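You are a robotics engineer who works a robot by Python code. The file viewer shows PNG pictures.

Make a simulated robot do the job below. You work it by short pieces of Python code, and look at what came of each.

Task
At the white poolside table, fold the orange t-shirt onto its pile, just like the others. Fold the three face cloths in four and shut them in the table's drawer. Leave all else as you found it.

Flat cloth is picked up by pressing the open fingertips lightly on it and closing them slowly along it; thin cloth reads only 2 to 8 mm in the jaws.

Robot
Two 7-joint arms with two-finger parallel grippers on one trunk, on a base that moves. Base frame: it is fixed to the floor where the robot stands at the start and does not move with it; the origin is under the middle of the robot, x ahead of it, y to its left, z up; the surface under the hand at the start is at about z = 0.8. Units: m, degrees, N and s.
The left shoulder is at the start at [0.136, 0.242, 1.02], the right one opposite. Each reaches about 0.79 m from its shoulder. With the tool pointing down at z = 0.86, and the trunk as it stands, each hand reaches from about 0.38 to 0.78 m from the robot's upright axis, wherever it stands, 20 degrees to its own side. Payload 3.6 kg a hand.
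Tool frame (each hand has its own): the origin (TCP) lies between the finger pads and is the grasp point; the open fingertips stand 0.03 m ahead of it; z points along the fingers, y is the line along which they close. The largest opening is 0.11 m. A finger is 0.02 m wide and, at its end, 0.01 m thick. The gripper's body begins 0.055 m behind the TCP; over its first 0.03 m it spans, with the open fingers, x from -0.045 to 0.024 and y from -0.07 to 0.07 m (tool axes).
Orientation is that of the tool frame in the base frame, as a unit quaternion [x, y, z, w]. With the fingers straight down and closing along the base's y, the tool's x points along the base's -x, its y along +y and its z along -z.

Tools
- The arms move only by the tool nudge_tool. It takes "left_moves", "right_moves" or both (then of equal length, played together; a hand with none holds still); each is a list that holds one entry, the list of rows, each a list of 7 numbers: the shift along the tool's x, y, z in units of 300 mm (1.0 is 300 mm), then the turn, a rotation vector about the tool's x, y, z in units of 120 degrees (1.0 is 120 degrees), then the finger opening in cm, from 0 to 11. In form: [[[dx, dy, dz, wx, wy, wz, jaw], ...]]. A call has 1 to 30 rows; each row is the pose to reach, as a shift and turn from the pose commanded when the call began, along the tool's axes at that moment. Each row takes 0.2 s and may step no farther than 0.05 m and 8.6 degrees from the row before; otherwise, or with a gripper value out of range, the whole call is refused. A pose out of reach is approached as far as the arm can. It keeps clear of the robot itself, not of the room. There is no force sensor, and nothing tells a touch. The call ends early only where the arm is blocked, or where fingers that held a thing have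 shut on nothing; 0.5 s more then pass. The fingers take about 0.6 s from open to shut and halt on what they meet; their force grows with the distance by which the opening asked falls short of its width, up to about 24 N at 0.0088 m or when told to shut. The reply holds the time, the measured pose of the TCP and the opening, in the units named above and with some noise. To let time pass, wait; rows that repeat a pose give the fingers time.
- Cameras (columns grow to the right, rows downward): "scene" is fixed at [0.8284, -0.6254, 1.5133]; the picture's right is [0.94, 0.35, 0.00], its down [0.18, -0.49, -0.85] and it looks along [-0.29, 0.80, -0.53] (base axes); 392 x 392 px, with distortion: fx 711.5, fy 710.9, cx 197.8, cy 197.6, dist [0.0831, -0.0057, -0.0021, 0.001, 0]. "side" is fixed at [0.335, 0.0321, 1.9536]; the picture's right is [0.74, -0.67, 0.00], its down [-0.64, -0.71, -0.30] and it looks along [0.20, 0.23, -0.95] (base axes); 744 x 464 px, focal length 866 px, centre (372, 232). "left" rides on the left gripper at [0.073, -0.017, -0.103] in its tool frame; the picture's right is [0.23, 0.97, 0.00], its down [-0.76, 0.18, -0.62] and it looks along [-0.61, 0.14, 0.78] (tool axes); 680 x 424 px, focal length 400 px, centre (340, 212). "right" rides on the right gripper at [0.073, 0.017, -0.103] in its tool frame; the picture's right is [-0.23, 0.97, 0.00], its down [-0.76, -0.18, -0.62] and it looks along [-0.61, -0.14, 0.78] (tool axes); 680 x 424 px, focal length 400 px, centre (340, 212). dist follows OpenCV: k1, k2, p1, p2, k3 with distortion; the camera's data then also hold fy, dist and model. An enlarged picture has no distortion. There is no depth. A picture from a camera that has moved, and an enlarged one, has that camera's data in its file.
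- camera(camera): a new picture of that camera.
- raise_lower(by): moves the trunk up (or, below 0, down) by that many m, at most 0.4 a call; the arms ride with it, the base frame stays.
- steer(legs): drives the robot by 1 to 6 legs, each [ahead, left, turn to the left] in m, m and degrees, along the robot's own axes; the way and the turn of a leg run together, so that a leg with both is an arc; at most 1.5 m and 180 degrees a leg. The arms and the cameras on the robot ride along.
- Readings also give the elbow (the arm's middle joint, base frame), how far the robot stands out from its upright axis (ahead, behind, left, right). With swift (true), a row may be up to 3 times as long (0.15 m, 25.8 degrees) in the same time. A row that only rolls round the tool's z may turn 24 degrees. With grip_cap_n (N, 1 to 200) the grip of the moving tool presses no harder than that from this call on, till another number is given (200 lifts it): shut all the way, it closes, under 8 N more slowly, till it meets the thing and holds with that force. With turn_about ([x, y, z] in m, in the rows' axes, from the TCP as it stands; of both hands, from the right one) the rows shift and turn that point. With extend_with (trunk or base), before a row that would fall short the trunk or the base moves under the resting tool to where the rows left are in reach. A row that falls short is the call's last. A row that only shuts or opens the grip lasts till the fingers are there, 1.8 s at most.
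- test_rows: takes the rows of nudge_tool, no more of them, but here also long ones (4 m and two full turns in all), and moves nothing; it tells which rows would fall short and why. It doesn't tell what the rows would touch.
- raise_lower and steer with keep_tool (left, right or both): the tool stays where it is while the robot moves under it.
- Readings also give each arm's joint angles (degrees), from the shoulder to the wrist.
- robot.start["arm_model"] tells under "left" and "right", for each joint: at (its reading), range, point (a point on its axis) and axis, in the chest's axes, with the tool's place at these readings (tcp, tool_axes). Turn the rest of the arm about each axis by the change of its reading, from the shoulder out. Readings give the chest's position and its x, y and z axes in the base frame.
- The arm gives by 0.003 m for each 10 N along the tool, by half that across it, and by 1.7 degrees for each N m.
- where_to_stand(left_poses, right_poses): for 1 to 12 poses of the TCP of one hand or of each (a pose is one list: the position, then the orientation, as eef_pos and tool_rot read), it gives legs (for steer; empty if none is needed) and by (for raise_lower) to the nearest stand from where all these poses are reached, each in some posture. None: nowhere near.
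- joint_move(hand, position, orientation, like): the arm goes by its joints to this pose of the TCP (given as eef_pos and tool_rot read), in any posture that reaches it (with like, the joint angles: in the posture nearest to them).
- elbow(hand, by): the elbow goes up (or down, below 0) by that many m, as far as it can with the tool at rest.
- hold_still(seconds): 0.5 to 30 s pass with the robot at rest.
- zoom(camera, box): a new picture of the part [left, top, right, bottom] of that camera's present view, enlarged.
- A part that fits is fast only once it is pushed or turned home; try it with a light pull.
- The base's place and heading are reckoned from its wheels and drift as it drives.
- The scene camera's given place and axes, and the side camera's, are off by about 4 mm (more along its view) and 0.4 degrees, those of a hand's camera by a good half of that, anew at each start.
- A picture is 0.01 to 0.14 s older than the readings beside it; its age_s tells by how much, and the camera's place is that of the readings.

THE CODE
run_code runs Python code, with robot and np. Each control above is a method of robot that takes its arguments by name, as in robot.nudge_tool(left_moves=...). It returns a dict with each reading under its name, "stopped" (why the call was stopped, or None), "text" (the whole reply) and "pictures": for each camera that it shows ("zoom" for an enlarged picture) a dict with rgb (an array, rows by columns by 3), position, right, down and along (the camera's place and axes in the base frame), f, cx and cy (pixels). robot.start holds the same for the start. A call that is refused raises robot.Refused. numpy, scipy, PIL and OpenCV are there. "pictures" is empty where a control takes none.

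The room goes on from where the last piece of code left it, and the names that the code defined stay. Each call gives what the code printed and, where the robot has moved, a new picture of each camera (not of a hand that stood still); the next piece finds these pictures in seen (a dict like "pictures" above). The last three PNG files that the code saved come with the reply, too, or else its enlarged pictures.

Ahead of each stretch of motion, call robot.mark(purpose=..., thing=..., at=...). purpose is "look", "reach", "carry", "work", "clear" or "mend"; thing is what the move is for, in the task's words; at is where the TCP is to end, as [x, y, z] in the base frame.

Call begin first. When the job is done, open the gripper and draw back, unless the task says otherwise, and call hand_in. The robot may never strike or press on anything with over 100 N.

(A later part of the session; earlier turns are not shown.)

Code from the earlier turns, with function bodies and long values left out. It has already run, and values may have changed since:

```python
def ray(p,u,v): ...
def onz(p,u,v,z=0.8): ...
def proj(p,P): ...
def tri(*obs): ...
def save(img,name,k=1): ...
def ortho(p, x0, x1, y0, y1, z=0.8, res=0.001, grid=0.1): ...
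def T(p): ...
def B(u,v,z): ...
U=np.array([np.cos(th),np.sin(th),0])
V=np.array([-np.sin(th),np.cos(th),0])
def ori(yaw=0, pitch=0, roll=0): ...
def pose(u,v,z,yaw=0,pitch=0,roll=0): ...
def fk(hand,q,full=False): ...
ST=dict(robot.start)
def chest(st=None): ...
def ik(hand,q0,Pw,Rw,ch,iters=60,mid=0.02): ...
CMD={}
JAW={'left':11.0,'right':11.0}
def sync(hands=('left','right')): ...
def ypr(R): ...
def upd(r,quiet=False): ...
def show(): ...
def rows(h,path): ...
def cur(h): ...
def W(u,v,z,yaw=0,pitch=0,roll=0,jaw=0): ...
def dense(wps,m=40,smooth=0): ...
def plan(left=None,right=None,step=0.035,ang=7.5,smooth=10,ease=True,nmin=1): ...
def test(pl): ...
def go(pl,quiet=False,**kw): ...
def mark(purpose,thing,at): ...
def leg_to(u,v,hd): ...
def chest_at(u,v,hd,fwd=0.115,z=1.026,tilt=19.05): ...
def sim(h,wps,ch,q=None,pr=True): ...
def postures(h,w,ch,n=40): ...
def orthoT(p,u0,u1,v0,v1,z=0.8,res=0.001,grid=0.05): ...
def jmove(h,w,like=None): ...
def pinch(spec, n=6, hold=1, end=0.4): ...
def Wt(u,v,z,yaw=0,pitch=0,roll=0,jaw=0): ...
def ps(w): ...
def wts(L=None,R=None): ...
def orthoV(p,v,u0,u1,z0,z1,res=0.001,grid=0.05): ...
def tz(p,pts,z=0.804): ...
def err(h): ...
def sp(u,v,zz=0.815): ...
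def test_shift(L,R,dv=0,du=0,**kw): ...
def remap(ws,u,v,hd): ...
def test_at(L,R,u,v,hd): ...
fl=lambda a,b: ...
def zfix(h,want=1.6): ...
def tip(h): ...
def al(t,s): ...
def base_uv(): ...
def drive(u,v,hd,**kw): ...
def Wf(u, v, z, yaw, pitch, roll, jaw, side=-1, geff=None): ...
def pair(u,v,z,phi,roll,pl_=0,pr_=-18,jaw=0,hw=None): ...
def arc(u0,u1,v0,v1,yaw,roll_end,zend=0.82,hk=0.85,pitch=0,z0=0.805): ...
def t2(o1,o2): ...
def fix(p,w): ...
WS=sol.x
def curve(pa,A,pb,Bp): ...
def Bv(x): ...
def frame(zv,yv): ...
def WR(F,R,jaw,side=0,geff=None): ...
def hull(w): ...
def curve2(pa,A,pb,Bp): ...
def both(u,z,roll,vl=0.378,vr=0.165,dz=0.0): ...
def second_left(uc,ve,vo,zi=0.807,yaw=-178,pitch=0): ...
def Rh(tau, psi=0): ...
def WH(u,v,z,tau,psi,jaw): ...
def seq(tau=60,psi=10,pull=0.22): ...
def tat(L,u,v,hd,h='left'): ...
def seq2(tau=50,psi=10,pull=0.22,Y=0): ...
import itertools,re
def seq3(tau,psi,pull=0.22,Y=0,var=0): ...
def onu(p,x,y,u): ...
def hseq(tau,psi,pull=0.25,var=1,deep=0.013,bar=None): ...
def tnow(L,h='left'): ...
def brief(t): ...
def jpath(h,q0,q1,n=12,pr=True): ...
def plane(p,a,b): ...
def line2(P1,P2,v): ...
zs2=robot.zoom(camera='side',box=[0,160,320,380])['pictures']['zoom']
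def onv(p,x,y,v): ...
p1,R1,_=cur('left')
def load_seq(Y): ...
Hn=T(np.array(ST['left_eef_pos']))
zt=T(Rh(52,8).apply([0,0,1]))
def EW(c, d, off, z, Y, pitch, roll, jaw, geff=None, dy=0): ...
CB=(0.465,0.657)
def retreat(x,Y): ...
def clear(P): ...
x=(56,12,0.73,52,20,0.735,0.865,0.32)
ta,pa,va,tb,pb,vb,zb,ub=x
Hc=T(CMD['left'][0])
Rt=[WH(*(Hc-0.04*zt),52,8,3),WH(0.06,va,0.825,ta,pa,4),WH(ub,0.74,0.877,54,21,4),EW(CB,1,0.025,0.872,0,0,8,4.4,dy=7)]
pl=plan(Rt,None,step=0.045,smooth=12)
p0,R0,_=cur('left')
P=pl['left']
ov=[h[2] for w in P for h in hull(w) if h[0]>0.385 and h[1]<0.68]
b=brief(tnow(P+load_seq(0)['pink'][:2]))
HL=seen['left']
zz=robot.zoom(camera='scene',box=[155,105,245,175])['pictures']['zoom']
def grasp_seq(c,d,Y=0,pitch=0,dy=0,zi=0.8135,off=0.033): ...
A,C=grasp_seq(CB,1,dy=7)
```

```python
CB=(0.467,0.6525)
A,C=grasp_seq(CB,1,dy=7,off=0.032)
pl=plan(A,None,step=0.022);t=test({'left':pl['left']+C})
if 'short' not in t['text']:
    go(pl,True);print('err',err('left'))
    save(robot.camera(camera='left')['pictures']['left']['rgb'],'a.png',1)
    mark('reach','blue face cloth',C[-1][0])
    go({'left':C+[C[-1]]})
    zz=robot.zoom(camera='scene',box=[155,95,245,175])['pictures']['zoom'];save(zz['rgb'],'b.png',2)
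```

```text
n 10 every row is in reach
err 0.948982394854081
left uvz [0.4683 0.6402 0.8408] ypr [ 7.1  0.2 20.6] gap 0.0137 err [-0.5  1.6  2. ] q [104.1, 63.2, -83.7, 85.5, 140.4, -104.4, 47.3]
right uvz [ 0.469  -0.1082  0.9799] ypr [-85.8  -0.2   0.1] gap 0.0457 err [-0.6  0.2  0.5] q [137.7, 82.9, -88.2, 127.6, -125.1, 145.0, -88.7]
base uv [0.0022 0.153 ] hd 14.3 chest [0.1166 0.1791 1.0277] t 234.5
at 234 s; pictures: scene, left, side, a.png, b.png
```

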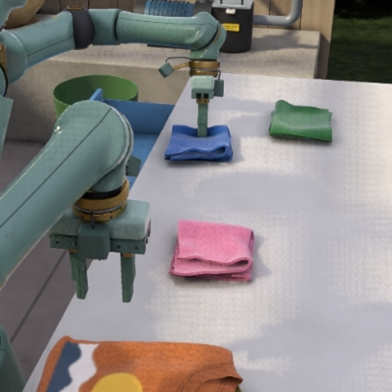

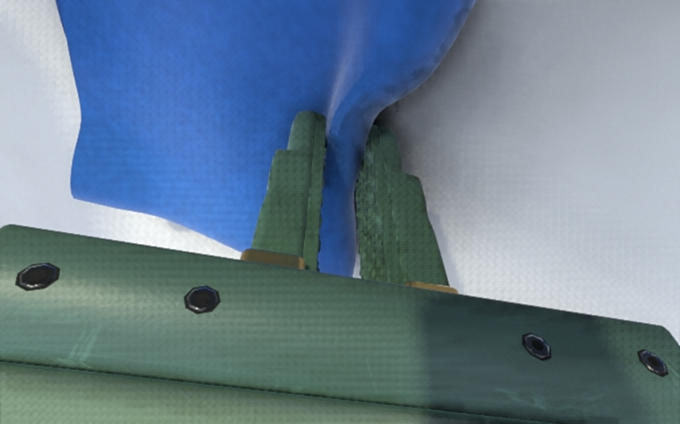

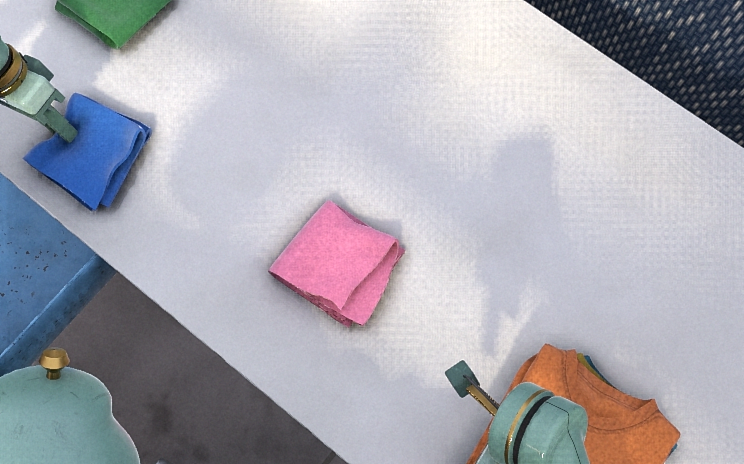

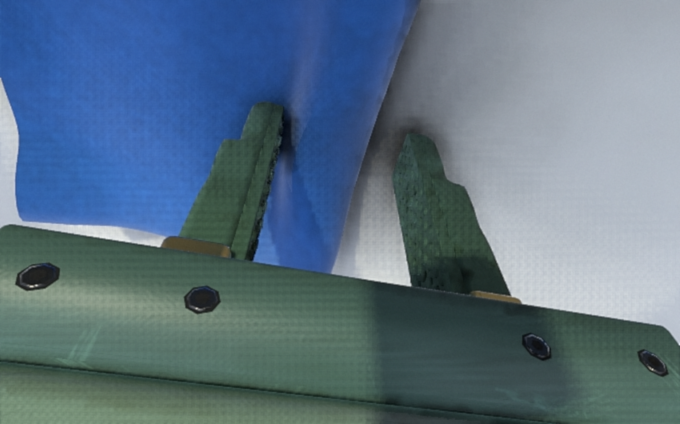

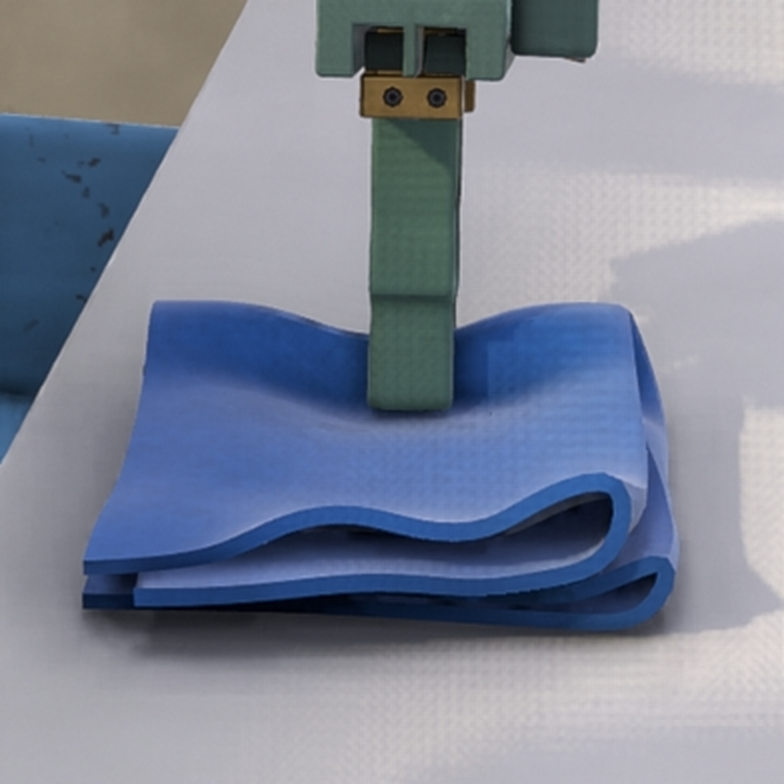

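```python
print(tip('left'))
for roll,pitch in itertools.product((20,12,5),(0,-8,8)):
    Cy=[Wt(0.467,0.615,0.87,5,0,20,0),Wt(0.44,0.61,0.935,2,pitch/2,roll,0),Wt(0.29,0.62,0.925,0,pitch,roll,0),Wt(0.262,0.61,0.85,0,pitch/2,roll,0),Wt(0.262,0.59,0.75,0,0,18,0),Wt(0.262,0.63,0.665,0,0,20,0)]
    P=plan(Cy,None,step=0.04,smooth=12)['left']
    print(roll,pitch,len(P),brief(tnow(P)),brief(tnow(P+[Wt(0.262,0.66,0.70,0,0,10,4),Wt(0.28,0.67,0.85,0,0,5,4)]+load_seq(0)['green'][:2])))
```

```text
[0.47   0.6282 0.8107]
20 0 15 ok ok
20 -8 15 5 joint 5 at its end  0.018 5 joint 5 at its end  0.018
20 8 15 ok ok
12 0 15 ok ok
12 -8 15 ok ok
12 8 15 ok ok
5 0 15 ok ok
5 -8 15 ok ok
5 8 15 ok ok
at 234 s; pictures: scene, side
```

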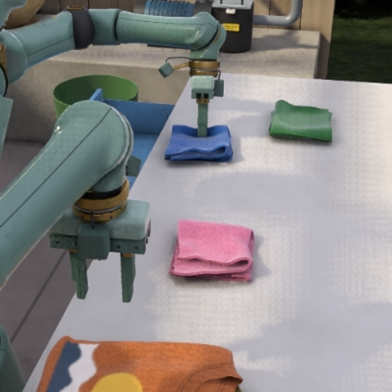

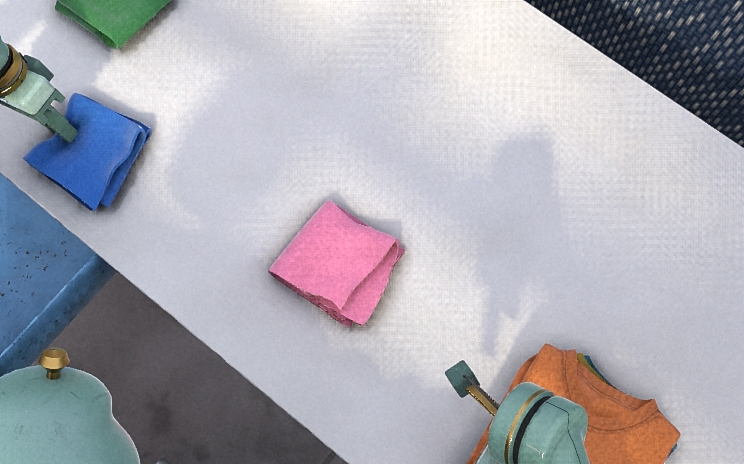

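```python
Cy=[Wt(0.468,0.618,0.87,5,0,20,0),Wt(0.44,0.612,0.932,2,0,20,0),Wt(0.30,0.62,0.925,-1,0,19,0),Wt(0.262,0.62,0.875,-1,0,20,0)]
pl=plan(Cy,None,step=0.032,smooth=14);t=test(pl)
if 'short' not in t['text']:
    mark('carry','blue face cloth',Wt(0.262,0.63,0.665,0,0,20,0)[0]);go(pl)
    print(T(np.array(ST['left_elbow'])))
    zz=robot.zoom(camera='scene',box=[80,50,200,170])['pictures']['zoom'];save(zz['rgb'],'a.png',2)
    zs3=robot.zoom(camera='side',box=[0,170,240,380])['pictures']['zoom'];save(zs3['rgb'],'b.png',1.2)
```

```text
n 11 every row is in reach
left uvz [0.2619 0.6307 0.9022] ypr [-1.  -0.2 19.9] gap 0.0126 err [-0.3  0.4 -1. ] q [117.5, 98.5, -85.7, 122.5, 157.2, -121.0, 54.1]
right uvz [ 0.4694 -0.1079  0.9799] ypr [-85.8  -0.1   0.2] gap 0.0457 err [-0.2  0.4  0.5] q [137.7, 82.9, -88.2, 127.6, -125.1, 145.1, -88.7]
base uv [0.0022 0.153 ] hd 14.3 chest [0.1171 0.1794 1.0276] t 237.1
[-0.0192  0.7168  1.021 ]
at 237 s; pictures: scene, left, side, a.png, b.png
```

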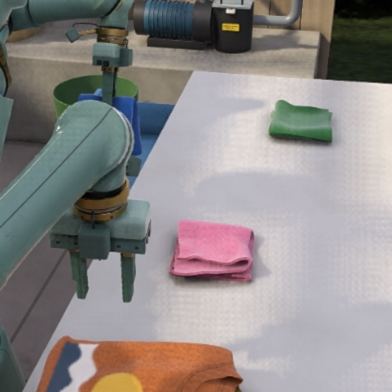

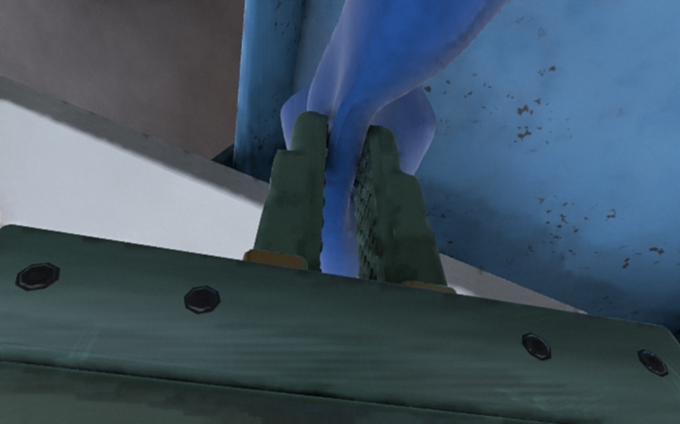

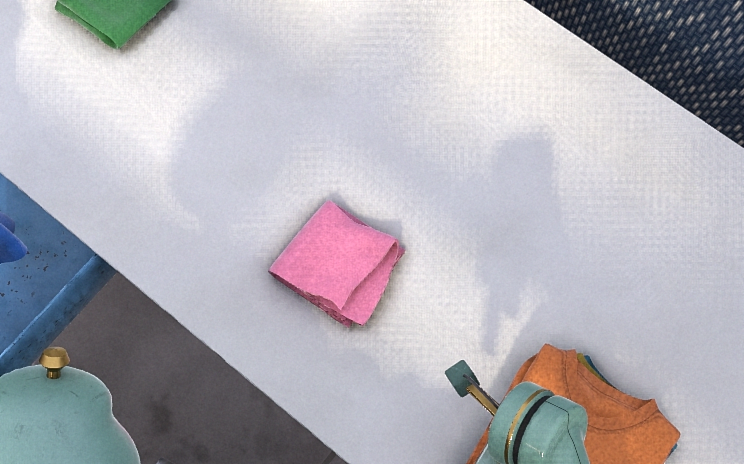

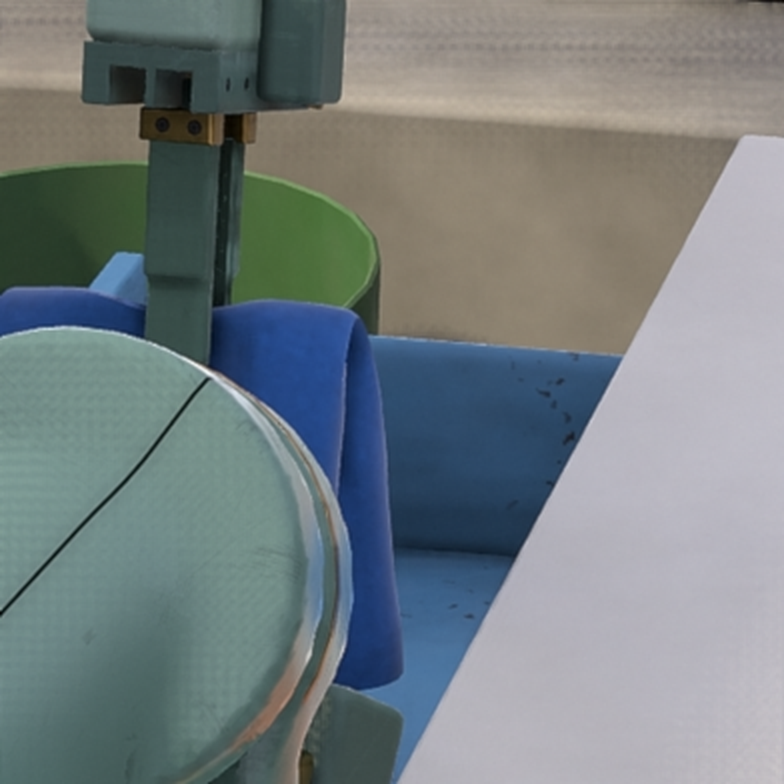

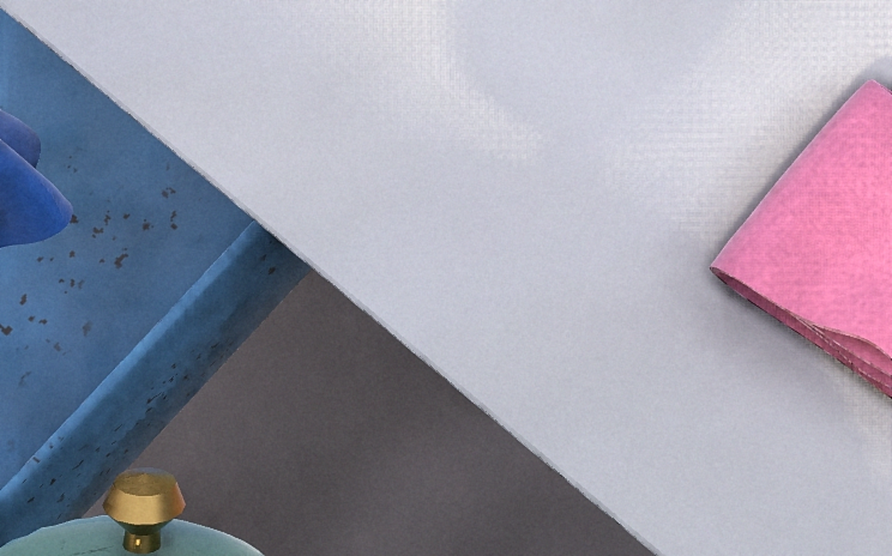

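```python
HL=seen['left'];zzf=fix(zz,WS)
zl3=robot.zoom(camera='left',box=[230,0,570,212])['pictures']['zoom'];save(zl3['rgb'],'a.png',1.3)
print('lower far',t2((zzf,400/2,678/2),(zs3,36/1.2,150/1.2)),t2((zzf,400/2,678/2),(HL,434,128)),t2((zs3,36/1.2,150/1.2),(HL,434,128)))
print('upper far',t2((zs3,72/1.2,215/1.2),(HL,281,112)))
# floor spots seen by side and hand
print('floor',t2((zs3,121/1.2,261/1.2),(HL,524,135)),t2((zs3,169/1.2,192/1.2),(HL,553,69)))
for z in(0.745,): print('wall top inner',T(onz(HL,262,0,z)).round(3),T(onz(HL,250,170,z)).round(3),'outer',T(onz(HL,245,0,z)).round(3),T(onz(HL,233,165,z)).round(3))
for z in(0.645,0.651,0.657): print(z,'floor line',T(onz(HL,305,0,z)).round(3),T(onz(HL,293,90,z)).round(3))
print('table edge',T(onz(HL,0,100,0.799)).round(3),T(onz(HL,268,205,0.799)).round(3))
```

```text
lower far (array([0.3204, 0.6325, 0.7538]), array([0.0069, 0.0069])) (array([0.3091, 0.6543, 0.7373]), array([0.0126, 0.0126])) (array([0.3107, 0.6509, 0.7099]), array([0.0033, 0.0033]))
upper far (array([0.2984, 0.5629, 0.7972]), array([0.0037, 0.0037]))
floor (array([0.3196, 0.7044, 0.5244]), array([0.0516, 0.0516])) (array([0.339 , 0.7988, 0.2384]), array([0.008, 0.008]))
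wall top inner [0.251 0.516 0.745] [0.382 0.518 0.745] outer [0.254 0.504 0.745] [0.384 0.502 0.745]
0.645 floor line [0.263 0.505 0.645] [0.345 0.506 0.645]
0.651 floor line [0.262 0.507 0.651] [0.342 0.509 0.651]
0.657 floor line [0.261 0.51  0.657] [0.34  0.511 0.657]
table edge [0.368 0.326 0.799] [0.365 0.562 0.799]
at 238 s; pictures: a.png
```

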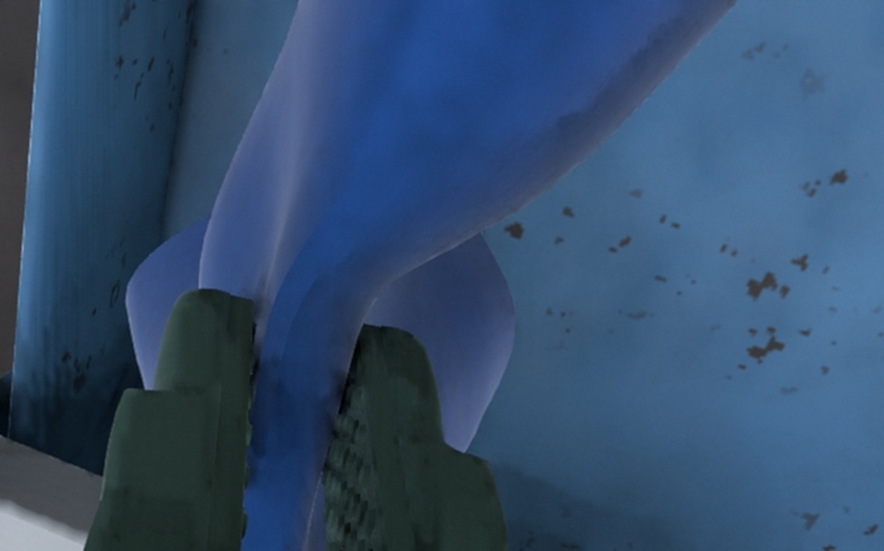

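```python
ims=[]
for p in(zs2,zl3,HL):
    ims.append(orthoT(p,0.2,0.42,0.5,0.76,0.652,0.0006,0.05))
save(np.hstack(ims),'a.png',1.2)
```

```text
at 238 s; pictures: a.png
```

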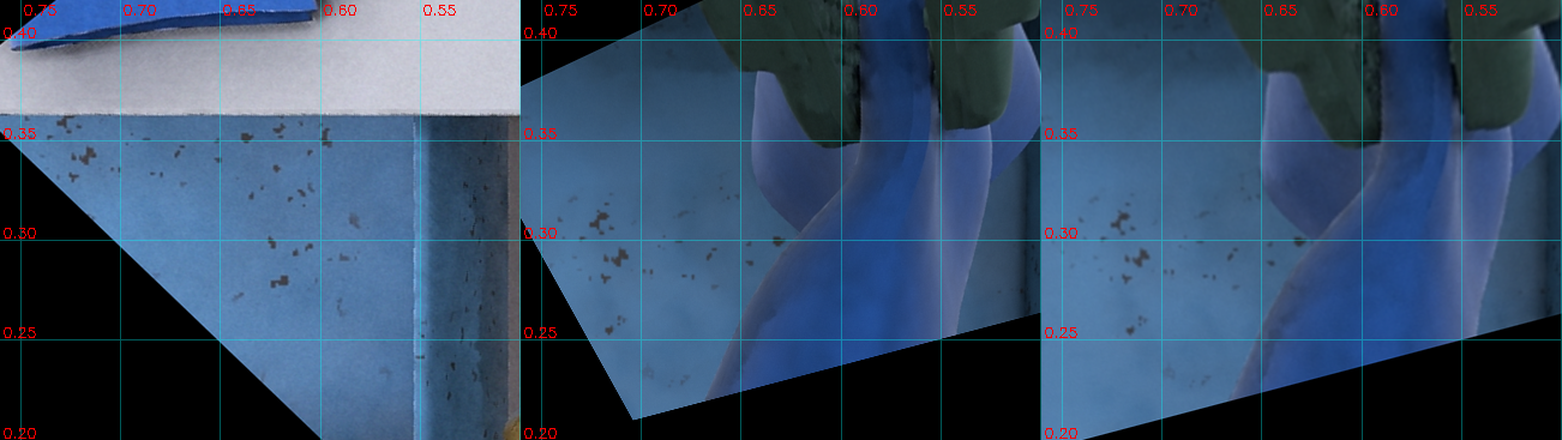

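```python
uu=0.262
Ld=[Wt(uu,0.645,0.82,-1,0,22,0),Wt(uu,0.685,0.775,-1,0,26,0),Wt(uu,0.73,0.753,-1,0,28,0),Wt(uu,0.765,0.731,-1,0,27,0),Wt(uu,0.795,0.70,-1,0,23,0),Wt(uu,0.813,0.668,-1,0,20,0)]
pl=plan(Ld,None,step=0.024,smooth=14);P=pl['left']
for w in P[-7:]:
    H=hull(w);lo=H[H[:,2]<0.755];print(lo[:,1].max().round(3),H[:,0].min().round(3),H[:,0].max().round(3),H[12:,2].min().round(3))
b=brief(tnow(P));print(len(P),b,brief(tnow(P+[Wt(uu,0.82,0.68,0,0,10,4),Wt(0.27,0.80,0.85,0,0,5,4)]+load_seq(0)['green'][:2])))
if b=='ok':
    go(pl);print(T(np.array(ST['left_elbow'])))
    zz=robot.zoom(camera='scene',box=[90,70,200,180])['pictures']['zoom'];save(zz['rgb'],'a.png',2)
```

```text
0.735 0.167 0.309 0.834
0.754 0.167 0.309 0.822
0.773 0.167 0.309 0.811
0.79 0.167 0.309 0.798
0.889 0.167 0.309 0.783
0.899 0.167 0.309 0.766
0.904 0.167 0.309 0.758
14 ok ok
left uvz [0.2625 0.824  0.695 ] ypr [-1.2 -0.2 20.1] gap 0.0126 err [ 0.3  0.7 -1.2] q [105.3, 82.7, -117.2, 68.4, 144.9, -87.5, -13.8]
right uvz [ 0.4693 -0.108   0.9799] ypr [-85.8  -0.1   0.2] gap 0.0457 err [-0.3  0.4  0.5] q [140.2, 83.0, -91.3, 127.6, -124.3, 143.9, -88.0]
base uv [0.0022 0.153 ] hd 14.3 chest [0.1163 0.1791 1.0293] t 241.3
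[0.0611 0.731  1.006 ]
at 241 s; pictures: scene, left, side, a.png
```

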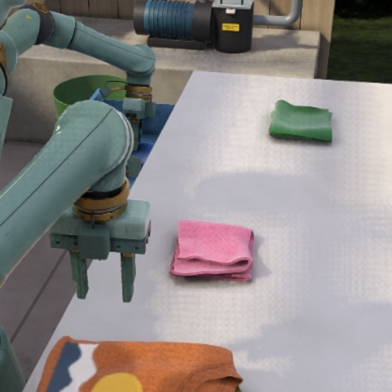

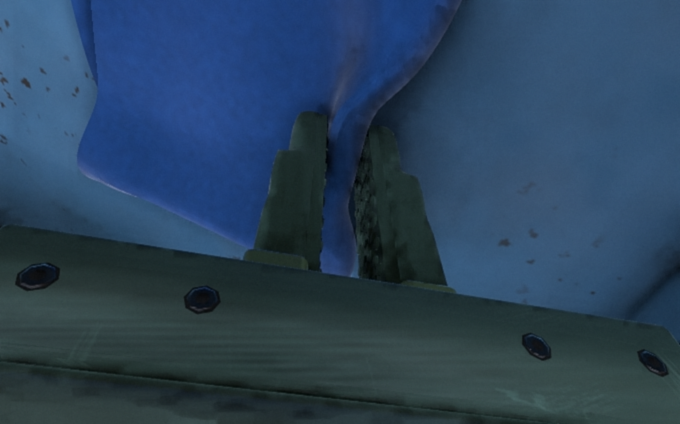

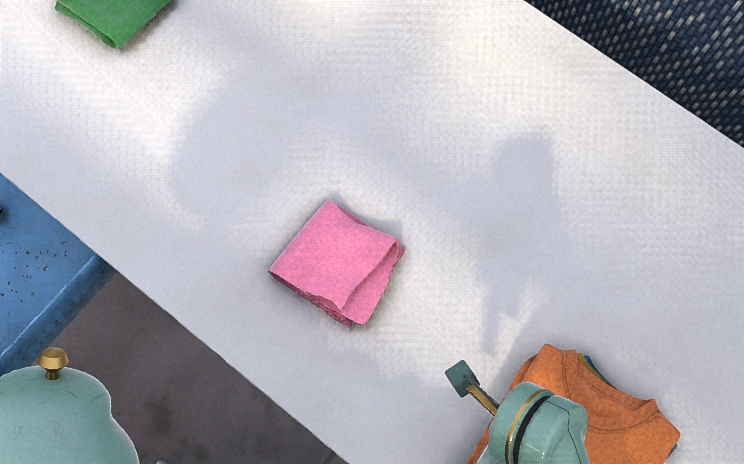

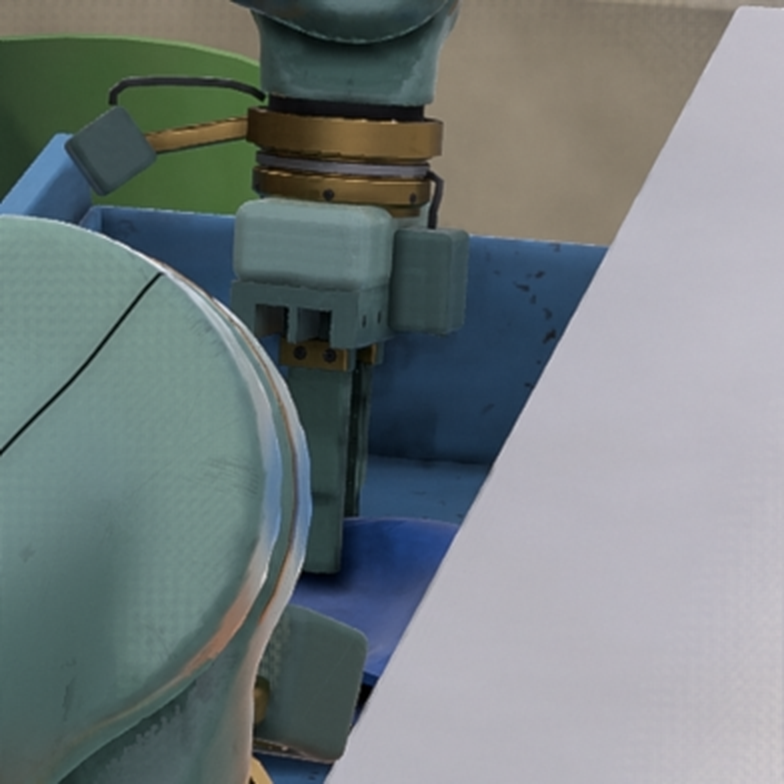

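```python
Rl=[Wf(uu,0.808,0.671,-1,0,15,3.0,-1),Wf(uu,0.808,0.676,-1,0,9,4.4,-1),Wf(uu,0.808,0.71,-1,0,6,4.4,-1),Wt(0.255,0.80,0.80,-1,4,0,4.4)]
pl=plan(Rl,None,step=0.028,smooth=8);P=pl['left']
print([hull(w)[hull(w)[:,2]<0.755][:,1].max().round(3) for w in P[:4]])
b=brief(tnow(P+load_seq(0)['green'][:2]));print(len(P),b)
if b=='ok':
    mark('clear','blue face cloth',Rl[-1][0]);go(pl)
    p=robot.camera(camera='left')['pictures']['left'];DB=p
    save(orthoT(p,0.12,0.42,0.55,0.98,0.668,0.0005,0.05),'a.png',1)
    zz=robot.zoom(camera='scene',box=[255,85,345,155])['pictures']['zoom'];save(zz['rgb'],'b.png',2)
```

```text
[np.float64(0.906), np.float64(0.908), np.float64(0.862), np.float64(0.859)]
8 ok
left uvz [0.2543 0.8008 0.8284] ypr [-1.1  4.   0.1] gap 0.0436 err [ 1.4  0.8 -1.5] q [119.6, 101.7, -99.3, 103.7, 122.8, -106.4, 20.4]
right uvz [ 0.4693 -0.1079  0.9799] ypr [-85.8  -0.1   0.2] gap 0.0457 err [-0.3  0.5  0.5] q [140.5, 83.0, -91.2, 127.6, -124.4, 144.3, -88.2]
base uv [0.0022 0.153 ] hd 14.3 chest [0.1167 0.1794 1.0281] t 244.1
at 244 s; pictures: scene, left, side, a.png, b.png
```

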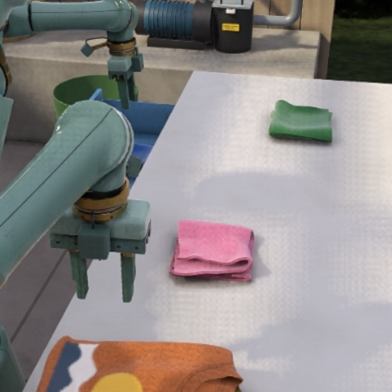

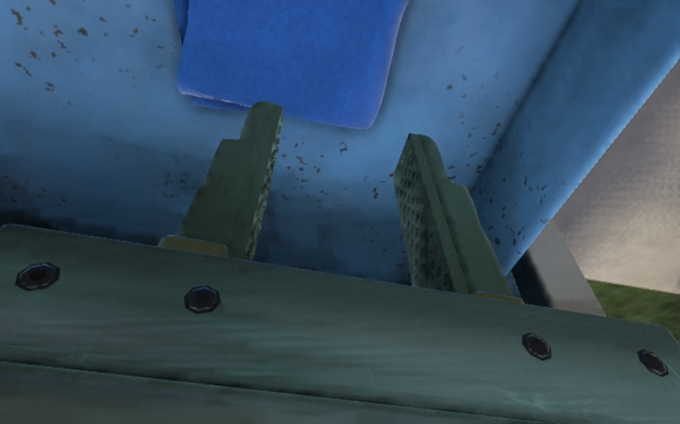

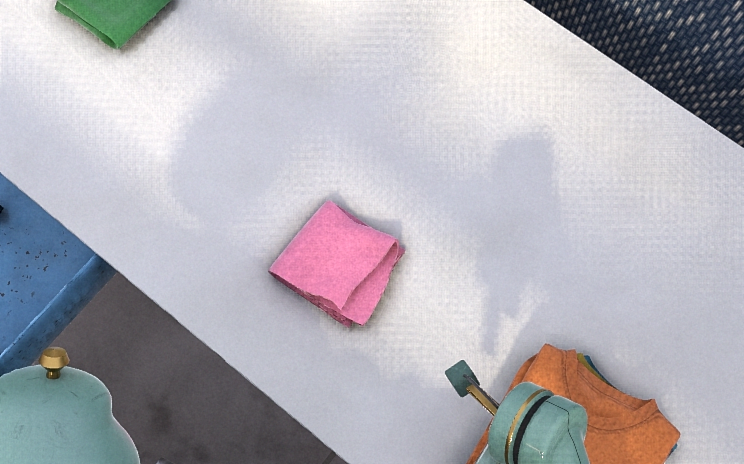

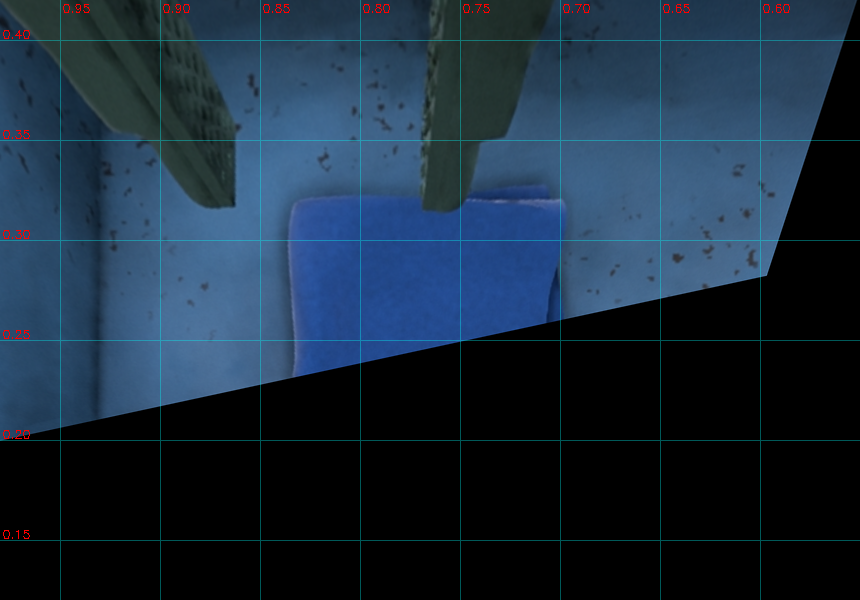

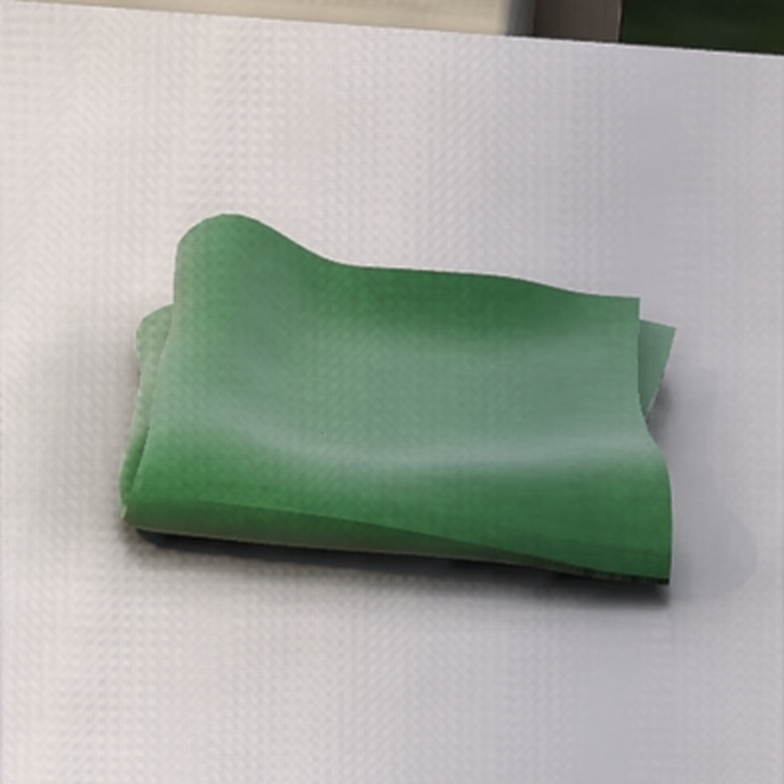

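```python
CG=(0.682,0.662)
best=None
for pitch in(8,12,16,20):
    A,C=grasp_seq(CG,-1,0,pitch,dy=-5.5,zi=0.8155,off=0.032)
    Ap=[Wt(0.32,0.775,0.86,-2,6,-2,4.4),Wt(0.50,0.72,0.885,-4,pitch*0.7,-6,4.4),EW(CG,-1,0.028,0.868,0,pitch,9,4.4,dy=-5.5)]
    P=plan(Ap,None,step=0.045,smooth=14)['left']
    b=brief(tnow(P+A+C+[Wt(0.665,0.70,0.87,-5,pitch,-20,0),Wt(0.60,0.73,0.935,-3,pitch*0.6,-20,0),Wt(0.29,0.83,0.92,0,0,-20,0),Wt(0.26,0.85,0.80,0,0,-26,0),Wt(0.26,0.725,0.69,0,0,-20,0)]))
    print(pitch,len(P),b)
```

```text
8 12 12 the arm is stretched 0.02
12 12 ok
16 12 ok
20 12 ok
at 244 s; pictures: scene, side
```

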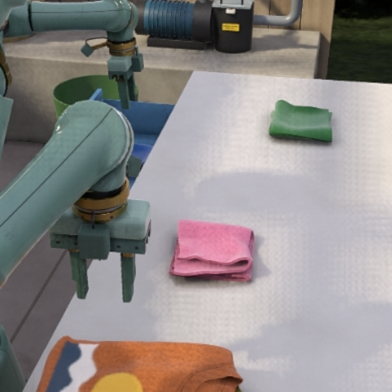

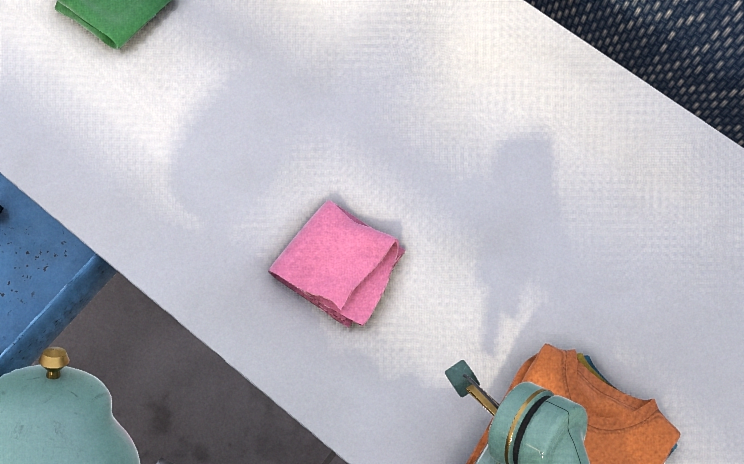

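```python
pg=14
Ap=[Wt(0.32,0.775,0.86,-2,6,-2,4.4),Wt(0.50,0.72,0.885,-4,pg*0.7,-6,4.4),EW(CG,-1,0.028,0.865,0,pg,9,4.4,dy=-5.5)]
pl=plan(Ap,None,step=0.045,smooth=14);print(clear(pl['left']));t=test(pl)
if 'short' not in t['text']:
    mark('reach','green face cloth',EW(CG,-1,0.032,0.815,0,pg,12,4.4,dy=-5.5)[0]);go(pl)
```

```text
[0.086 0.069 0.061 0.064 0.069 0.073 0.075 0.073 0.067 0.062 0.056 0.053]
n 12 every row is in reach
left uvz [0.6763 0.6654 0.8903] ypr [-5.3 14.2 -8.9] gap 0.0436 err [ 0.4  1.2 -0.1] q [113.4, 19.6, -89.4, 25.2, 113.0, -94.7, 15.8]
right uvz [ 0.4696 -0.108   0.9797] ypr [-85.8  -0.    0.3] gap 0.0457 err [-0.   0.3  0.3] q [140.1, 83.0, -91.4, 127.6, -124.3, 143.6, -87.9]
base uv [0.0022 0.153 ] hd 14.3 chest [0.1163 0.1791 1.03  ] t 247.5
at 247 s; pictures: scene, left, side
```

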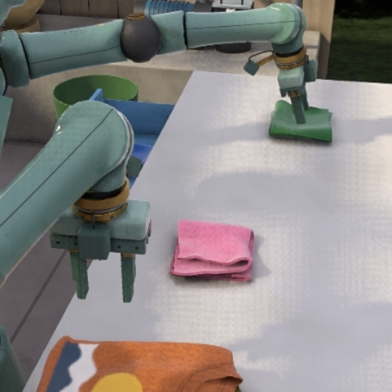

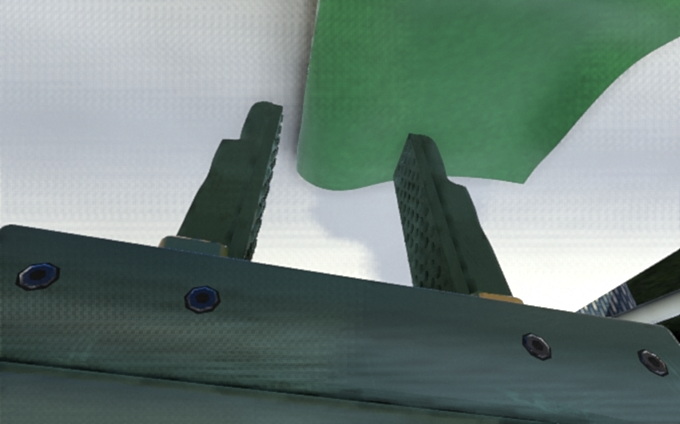

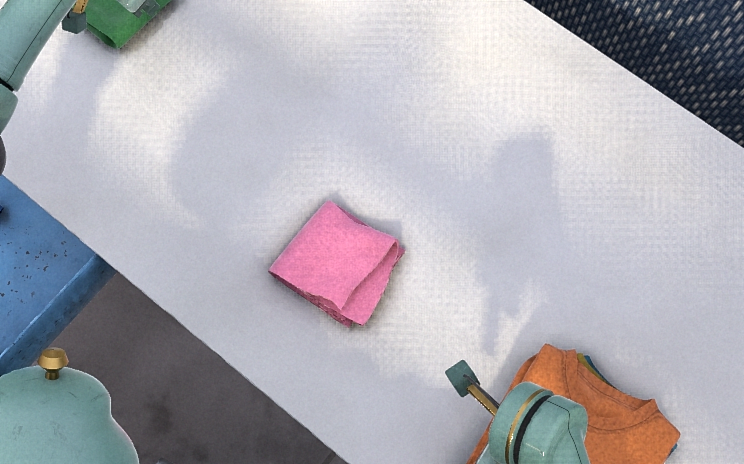

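```python
HL=seen['left']
E=np.array([T(onz(HL,x,y,0.815)) for x,y in[(297,165),(305,85),(317,0)]]);print(E.round(4));tz(HL,[(335,190)],0.83);tz(HL,[(524,183),(680,37)],0.818)
k=np.polyfit(E[:,0],E[:,1],1);dyg=np.degrees(np.arctan(k[0]));print(dyg)
ucg=0.680;CG=(ucg,float(np.polyval(k,ucg)));print(CG)
A,C=grasp_seq(CG,-1,0,pg,dy=dyg,zi=0.8155,off=0.032)
for w in A[1:]+C[:1]: print(hull(w)[:4].round(4).tolist())
pl=plan(A,None,step=0.022);t=test({'left':pl['left']+C})
if 'short' not in t['text'] and abs(CG[1]-0.662)<0.012 and abs(dyg+5.5)<5:
    go(pl);print('err',err('left'))
```

```text
[[0.7446 0.6584 0.815 ]
 [0.6914 0.6577 0.815 ]
 [0.653  0.6585 0.815 ]]
(335, 190) [0.7472 0.6791 0.83  ]
(524, 183) [0.7483 0.8012 0.818 ]
(680, 37) [0.6479 0.8182 0.818 ]
0.02147711898597809
(0.68, 0.6581835235405863)
[[0.6922, 0.6372, 0.8099], [0.6892, 0.7, 0.8218], [0.6728, 0.6372, 0.8051], [0.6698, 0.7, 0.8169]]
[[0.6922, 0.6433, 0.8078], [0.6892, 0.6999, 0.82], [0.6728, 0.6433, 0.803], [0.6698, 0.6999, 0.8152]]
n 10 every row is in reach
at 247 s; pictures: scene, side
```

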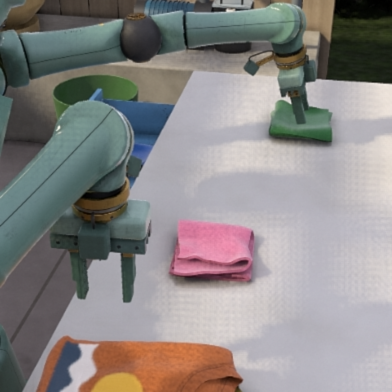

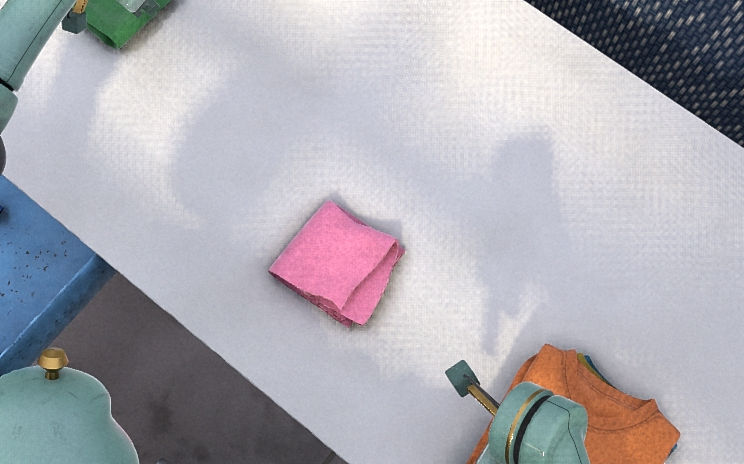

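```python
dyg=-1.5;CG=(0.680,0.6585)
A,C=grasp_seq(CG,-1,0,pg,dy=dyg,zi=0.8155,off=0.032)
pl=plan(A,None,step=0.022);t=test({'left':pl['left']+C})
if 'short' not in t['text']:
    go(pl,True);e=err('left');print('err',e)
    save(robot.camera(camera='left')['pictures']['left']['rgb'],'a.png',1)
    zi=0.8155+float(np.clip((e-0.9)/1000,-0.0015,0.002));print(zi)
    A,C=grasp_seq(CG,-1,0,pg,dy=dyg,zi=zi,off=0.032)
    go({'left':C+[C[-1]]})
    zz=robot.zoom(camera='scene',box=[255,80,345,155])['pictures']['zoom'];save(zz['rgb'],'b.png',2)
```

```text
n 10 every row is in reach
err 0.9990455336069681
0.815599045533607
left uvz [0.6744 0.6725 0.8428] ypr [ -1.6  14.2 -20.6] gap 0.0115 err [ 0.1 -0.2  2.7] q [109.8, 22.8, -96.1, 38.2, 99.7, -87.9, 31.1]
right uvz [ 0.4691 -0.1085  0.9798] ypr [-85.8  -0.2   0.1] gap 0.0457 err [-0.5 -0.1  0.4] q [140.1, 83.0, -91.4, 127.6, -124.3, 143.6, -87.9]
base uv [0.0022 0.153 ] hd 14.3 chest [0.1158 0.1787 1.0301] t 250.1
at 250 s; pictures: scene, left, side, a.png, b.png
```

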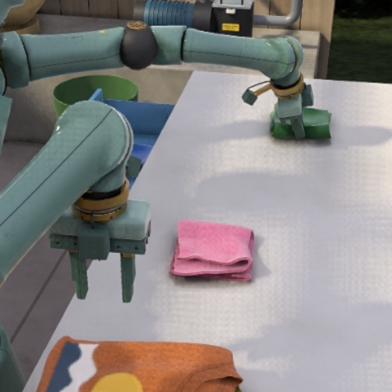

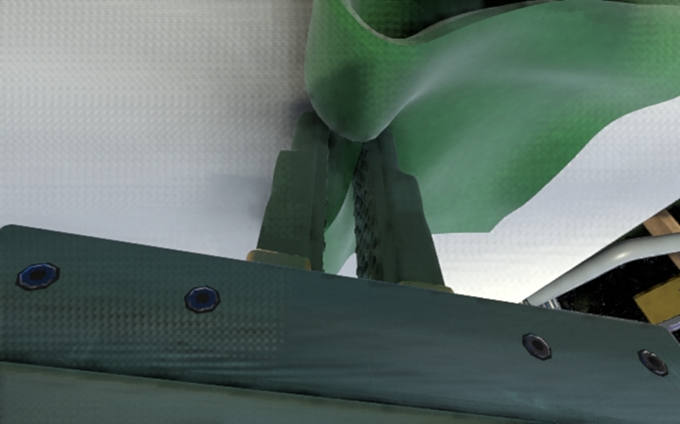

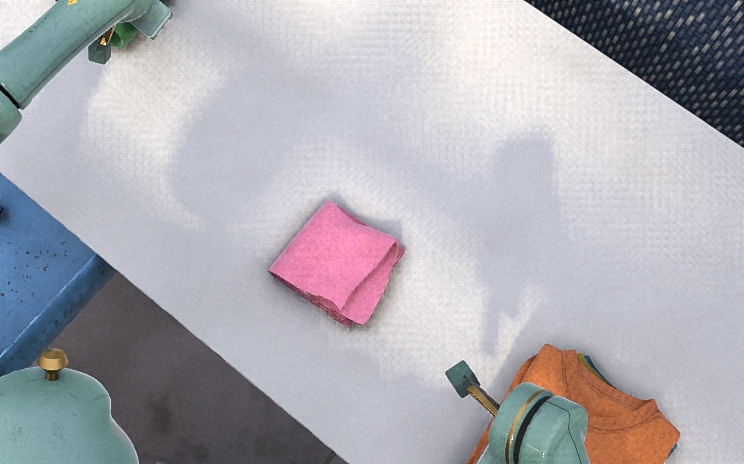

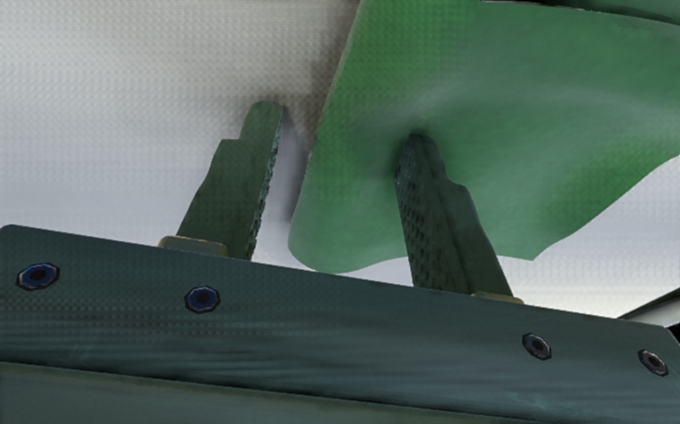

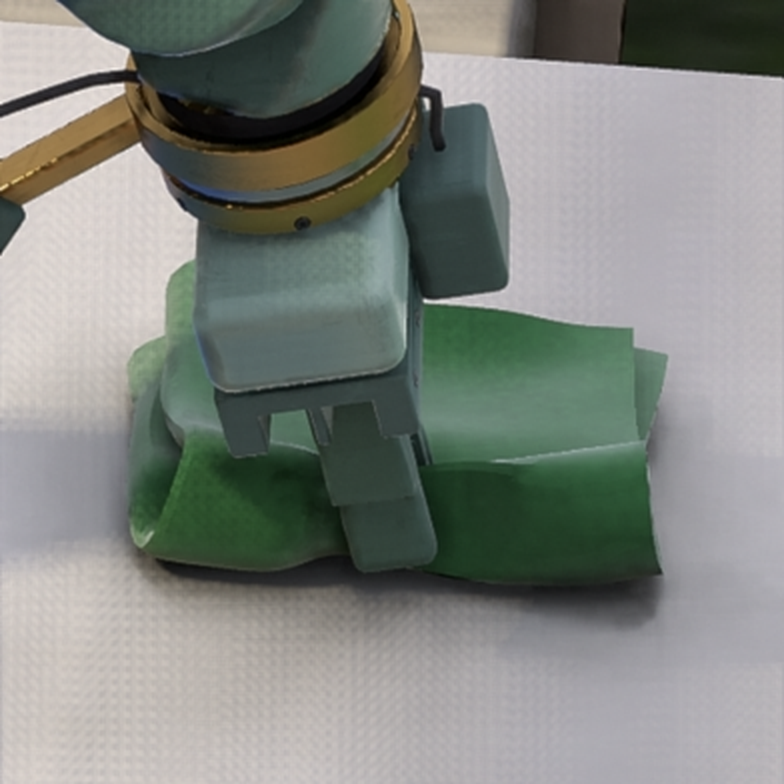

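```python
Cy=[Wt(0.672,0.695,0.87,-1.5,15,-20,0),Wt(0.61,0.725,0.938,-1,14,-20,0),Wt(0.43,0.785,0.945,0,12,-20,0),Wt(0.30,0.825,0.93,0,11,-20,0),Wt(0.262,0.84,0.875,0,11,-21,0)]
pl=plan(Cy,None,step=0.035,smooth=14);P=pl['left']
tail=[Wt(0.262,0.84,0.80,0,11,-26,0),Wt(0.262,0.77,0.76,0,11,-27,0),Wt(0.262,0.72,0.69,0,11,-20,0),Wt(0.262,0.72,0.81,0,5,-5,4)]+load_seq(0)['pink'][:2]
b=brief(tnow(P+tail));print(len(P),b)
if b=='ok':
    mark('carry','green face cloth',tail[2][0]);go(pl)
    zz=robot.zoom(camera='scene',box=[70,30,190,150])['pictures']['zoom'];save(zz['rgb'],'a.png',2)
```

```text
17 ok
left uvz [0.2574 0.83   0.9017] ypr [ -0.1  11.1 -20.6] gap 0.0101 err [ 0.8  0.8 -0.8] q [140.8, 105.8, -104.6, 113.2, 108.2, -116.5, 30.8]
right uvz [ 0.4693 -0.1079  0.9799] ypr [-85.8  -0.1   0.2] gap 0.0457 err [-0.3  0.5  0.5] q [140.1, 83.0, -91.4, 127.6, -124.3, 143.6, -87.9]
base uv [0.0022 0.153 ] hd 14.3 chest [0.1161 0.1792 1.0301] t 254.6
at 255 s; pictures: scene, left, side, a.png
```

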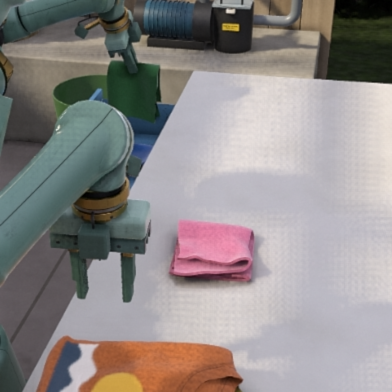

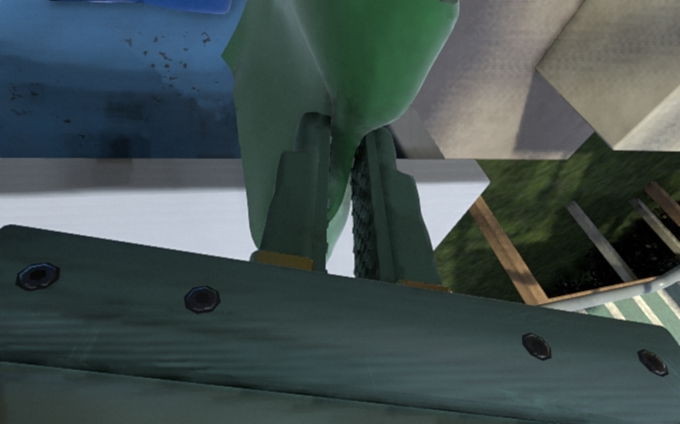

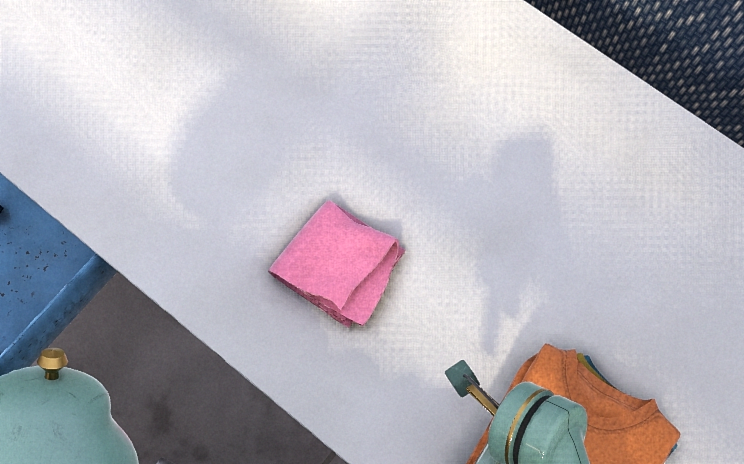

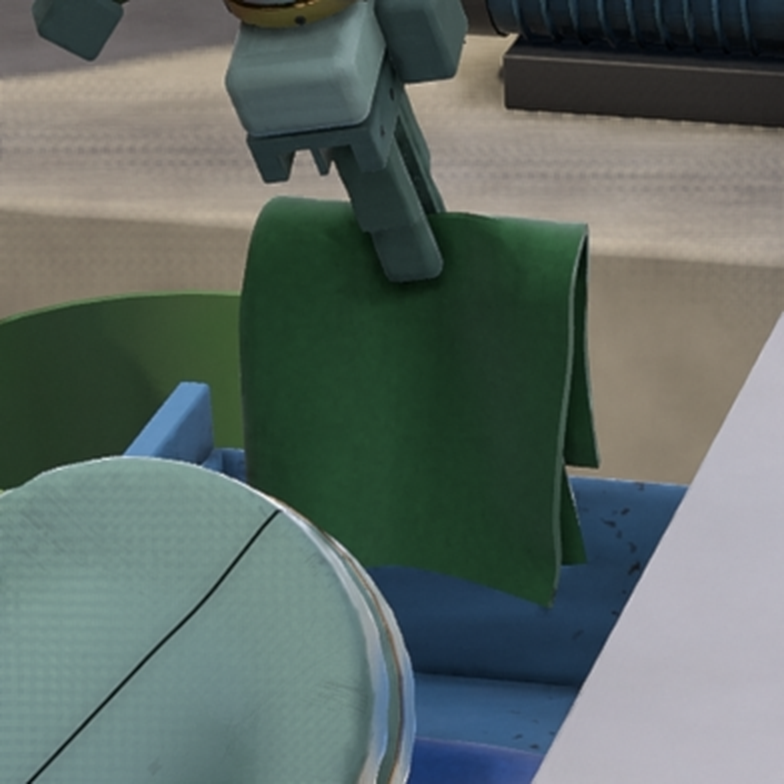

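```python
HL=seen['left'];zzf=fix(zz,WS)
print('lower far',t2((zzf,550/2,606/2),(HL,222,57)))
print('finger tip (scene)',onv(zzf,415/2,279/2,0.83),tip('left'))
for v in(0.82,0.84,0.86,0.88): print(v,'lower far',onv(zzf,550/2,606/2,v).round(3),'mid',onv(zzf,400/2,568/2,v).round(3),'2nd',onv(zzf,584/2,564/2,v).round(3),'upper',onv(zzf,598/2,467/2,v).round(3),'near side',onv(zzf,243/2,400/2,v).round(3))
```

```text
lower far (array([0.3113, 0.8176, 0.7442]), array([0.0024, 0.0024]))
finger tip (scene) [0.2633 0.83   0.8699] [0.262 0.84  0.875]
0.82 lower far [0.313 0.82  0.745] mid [0.254 0.82  0.756] 2nd [0.327 0.82  0.763] upper [0.333 0.82  0.804] near side [0.196 0.82  0.821]
0.84 lower far [0.308 0.84  0.735] mid [0.248 0.84  0.746] 2nd [0.322 0.84  0.754] upper [0.328 0.84  0.795] near side [0.19  0.84  0.812]
0.86 lower far [0.302 0.86  0.725] mid [0.242 0.86  0.737] 2nd [0.317 0.86  0.744] upper [0.324 0.86  0.786] near side [0.183 0.86  0.803]
0.88 lower far [0.297 0.88  0.715] mid [0.237 0.88  0.727] 2nd [0.312 0.88  0.735] upper [0.319 0.88  0.777] near side [0.177 0.88  0.794]
at 255 s; pictures: none, as the robot has not moved
```

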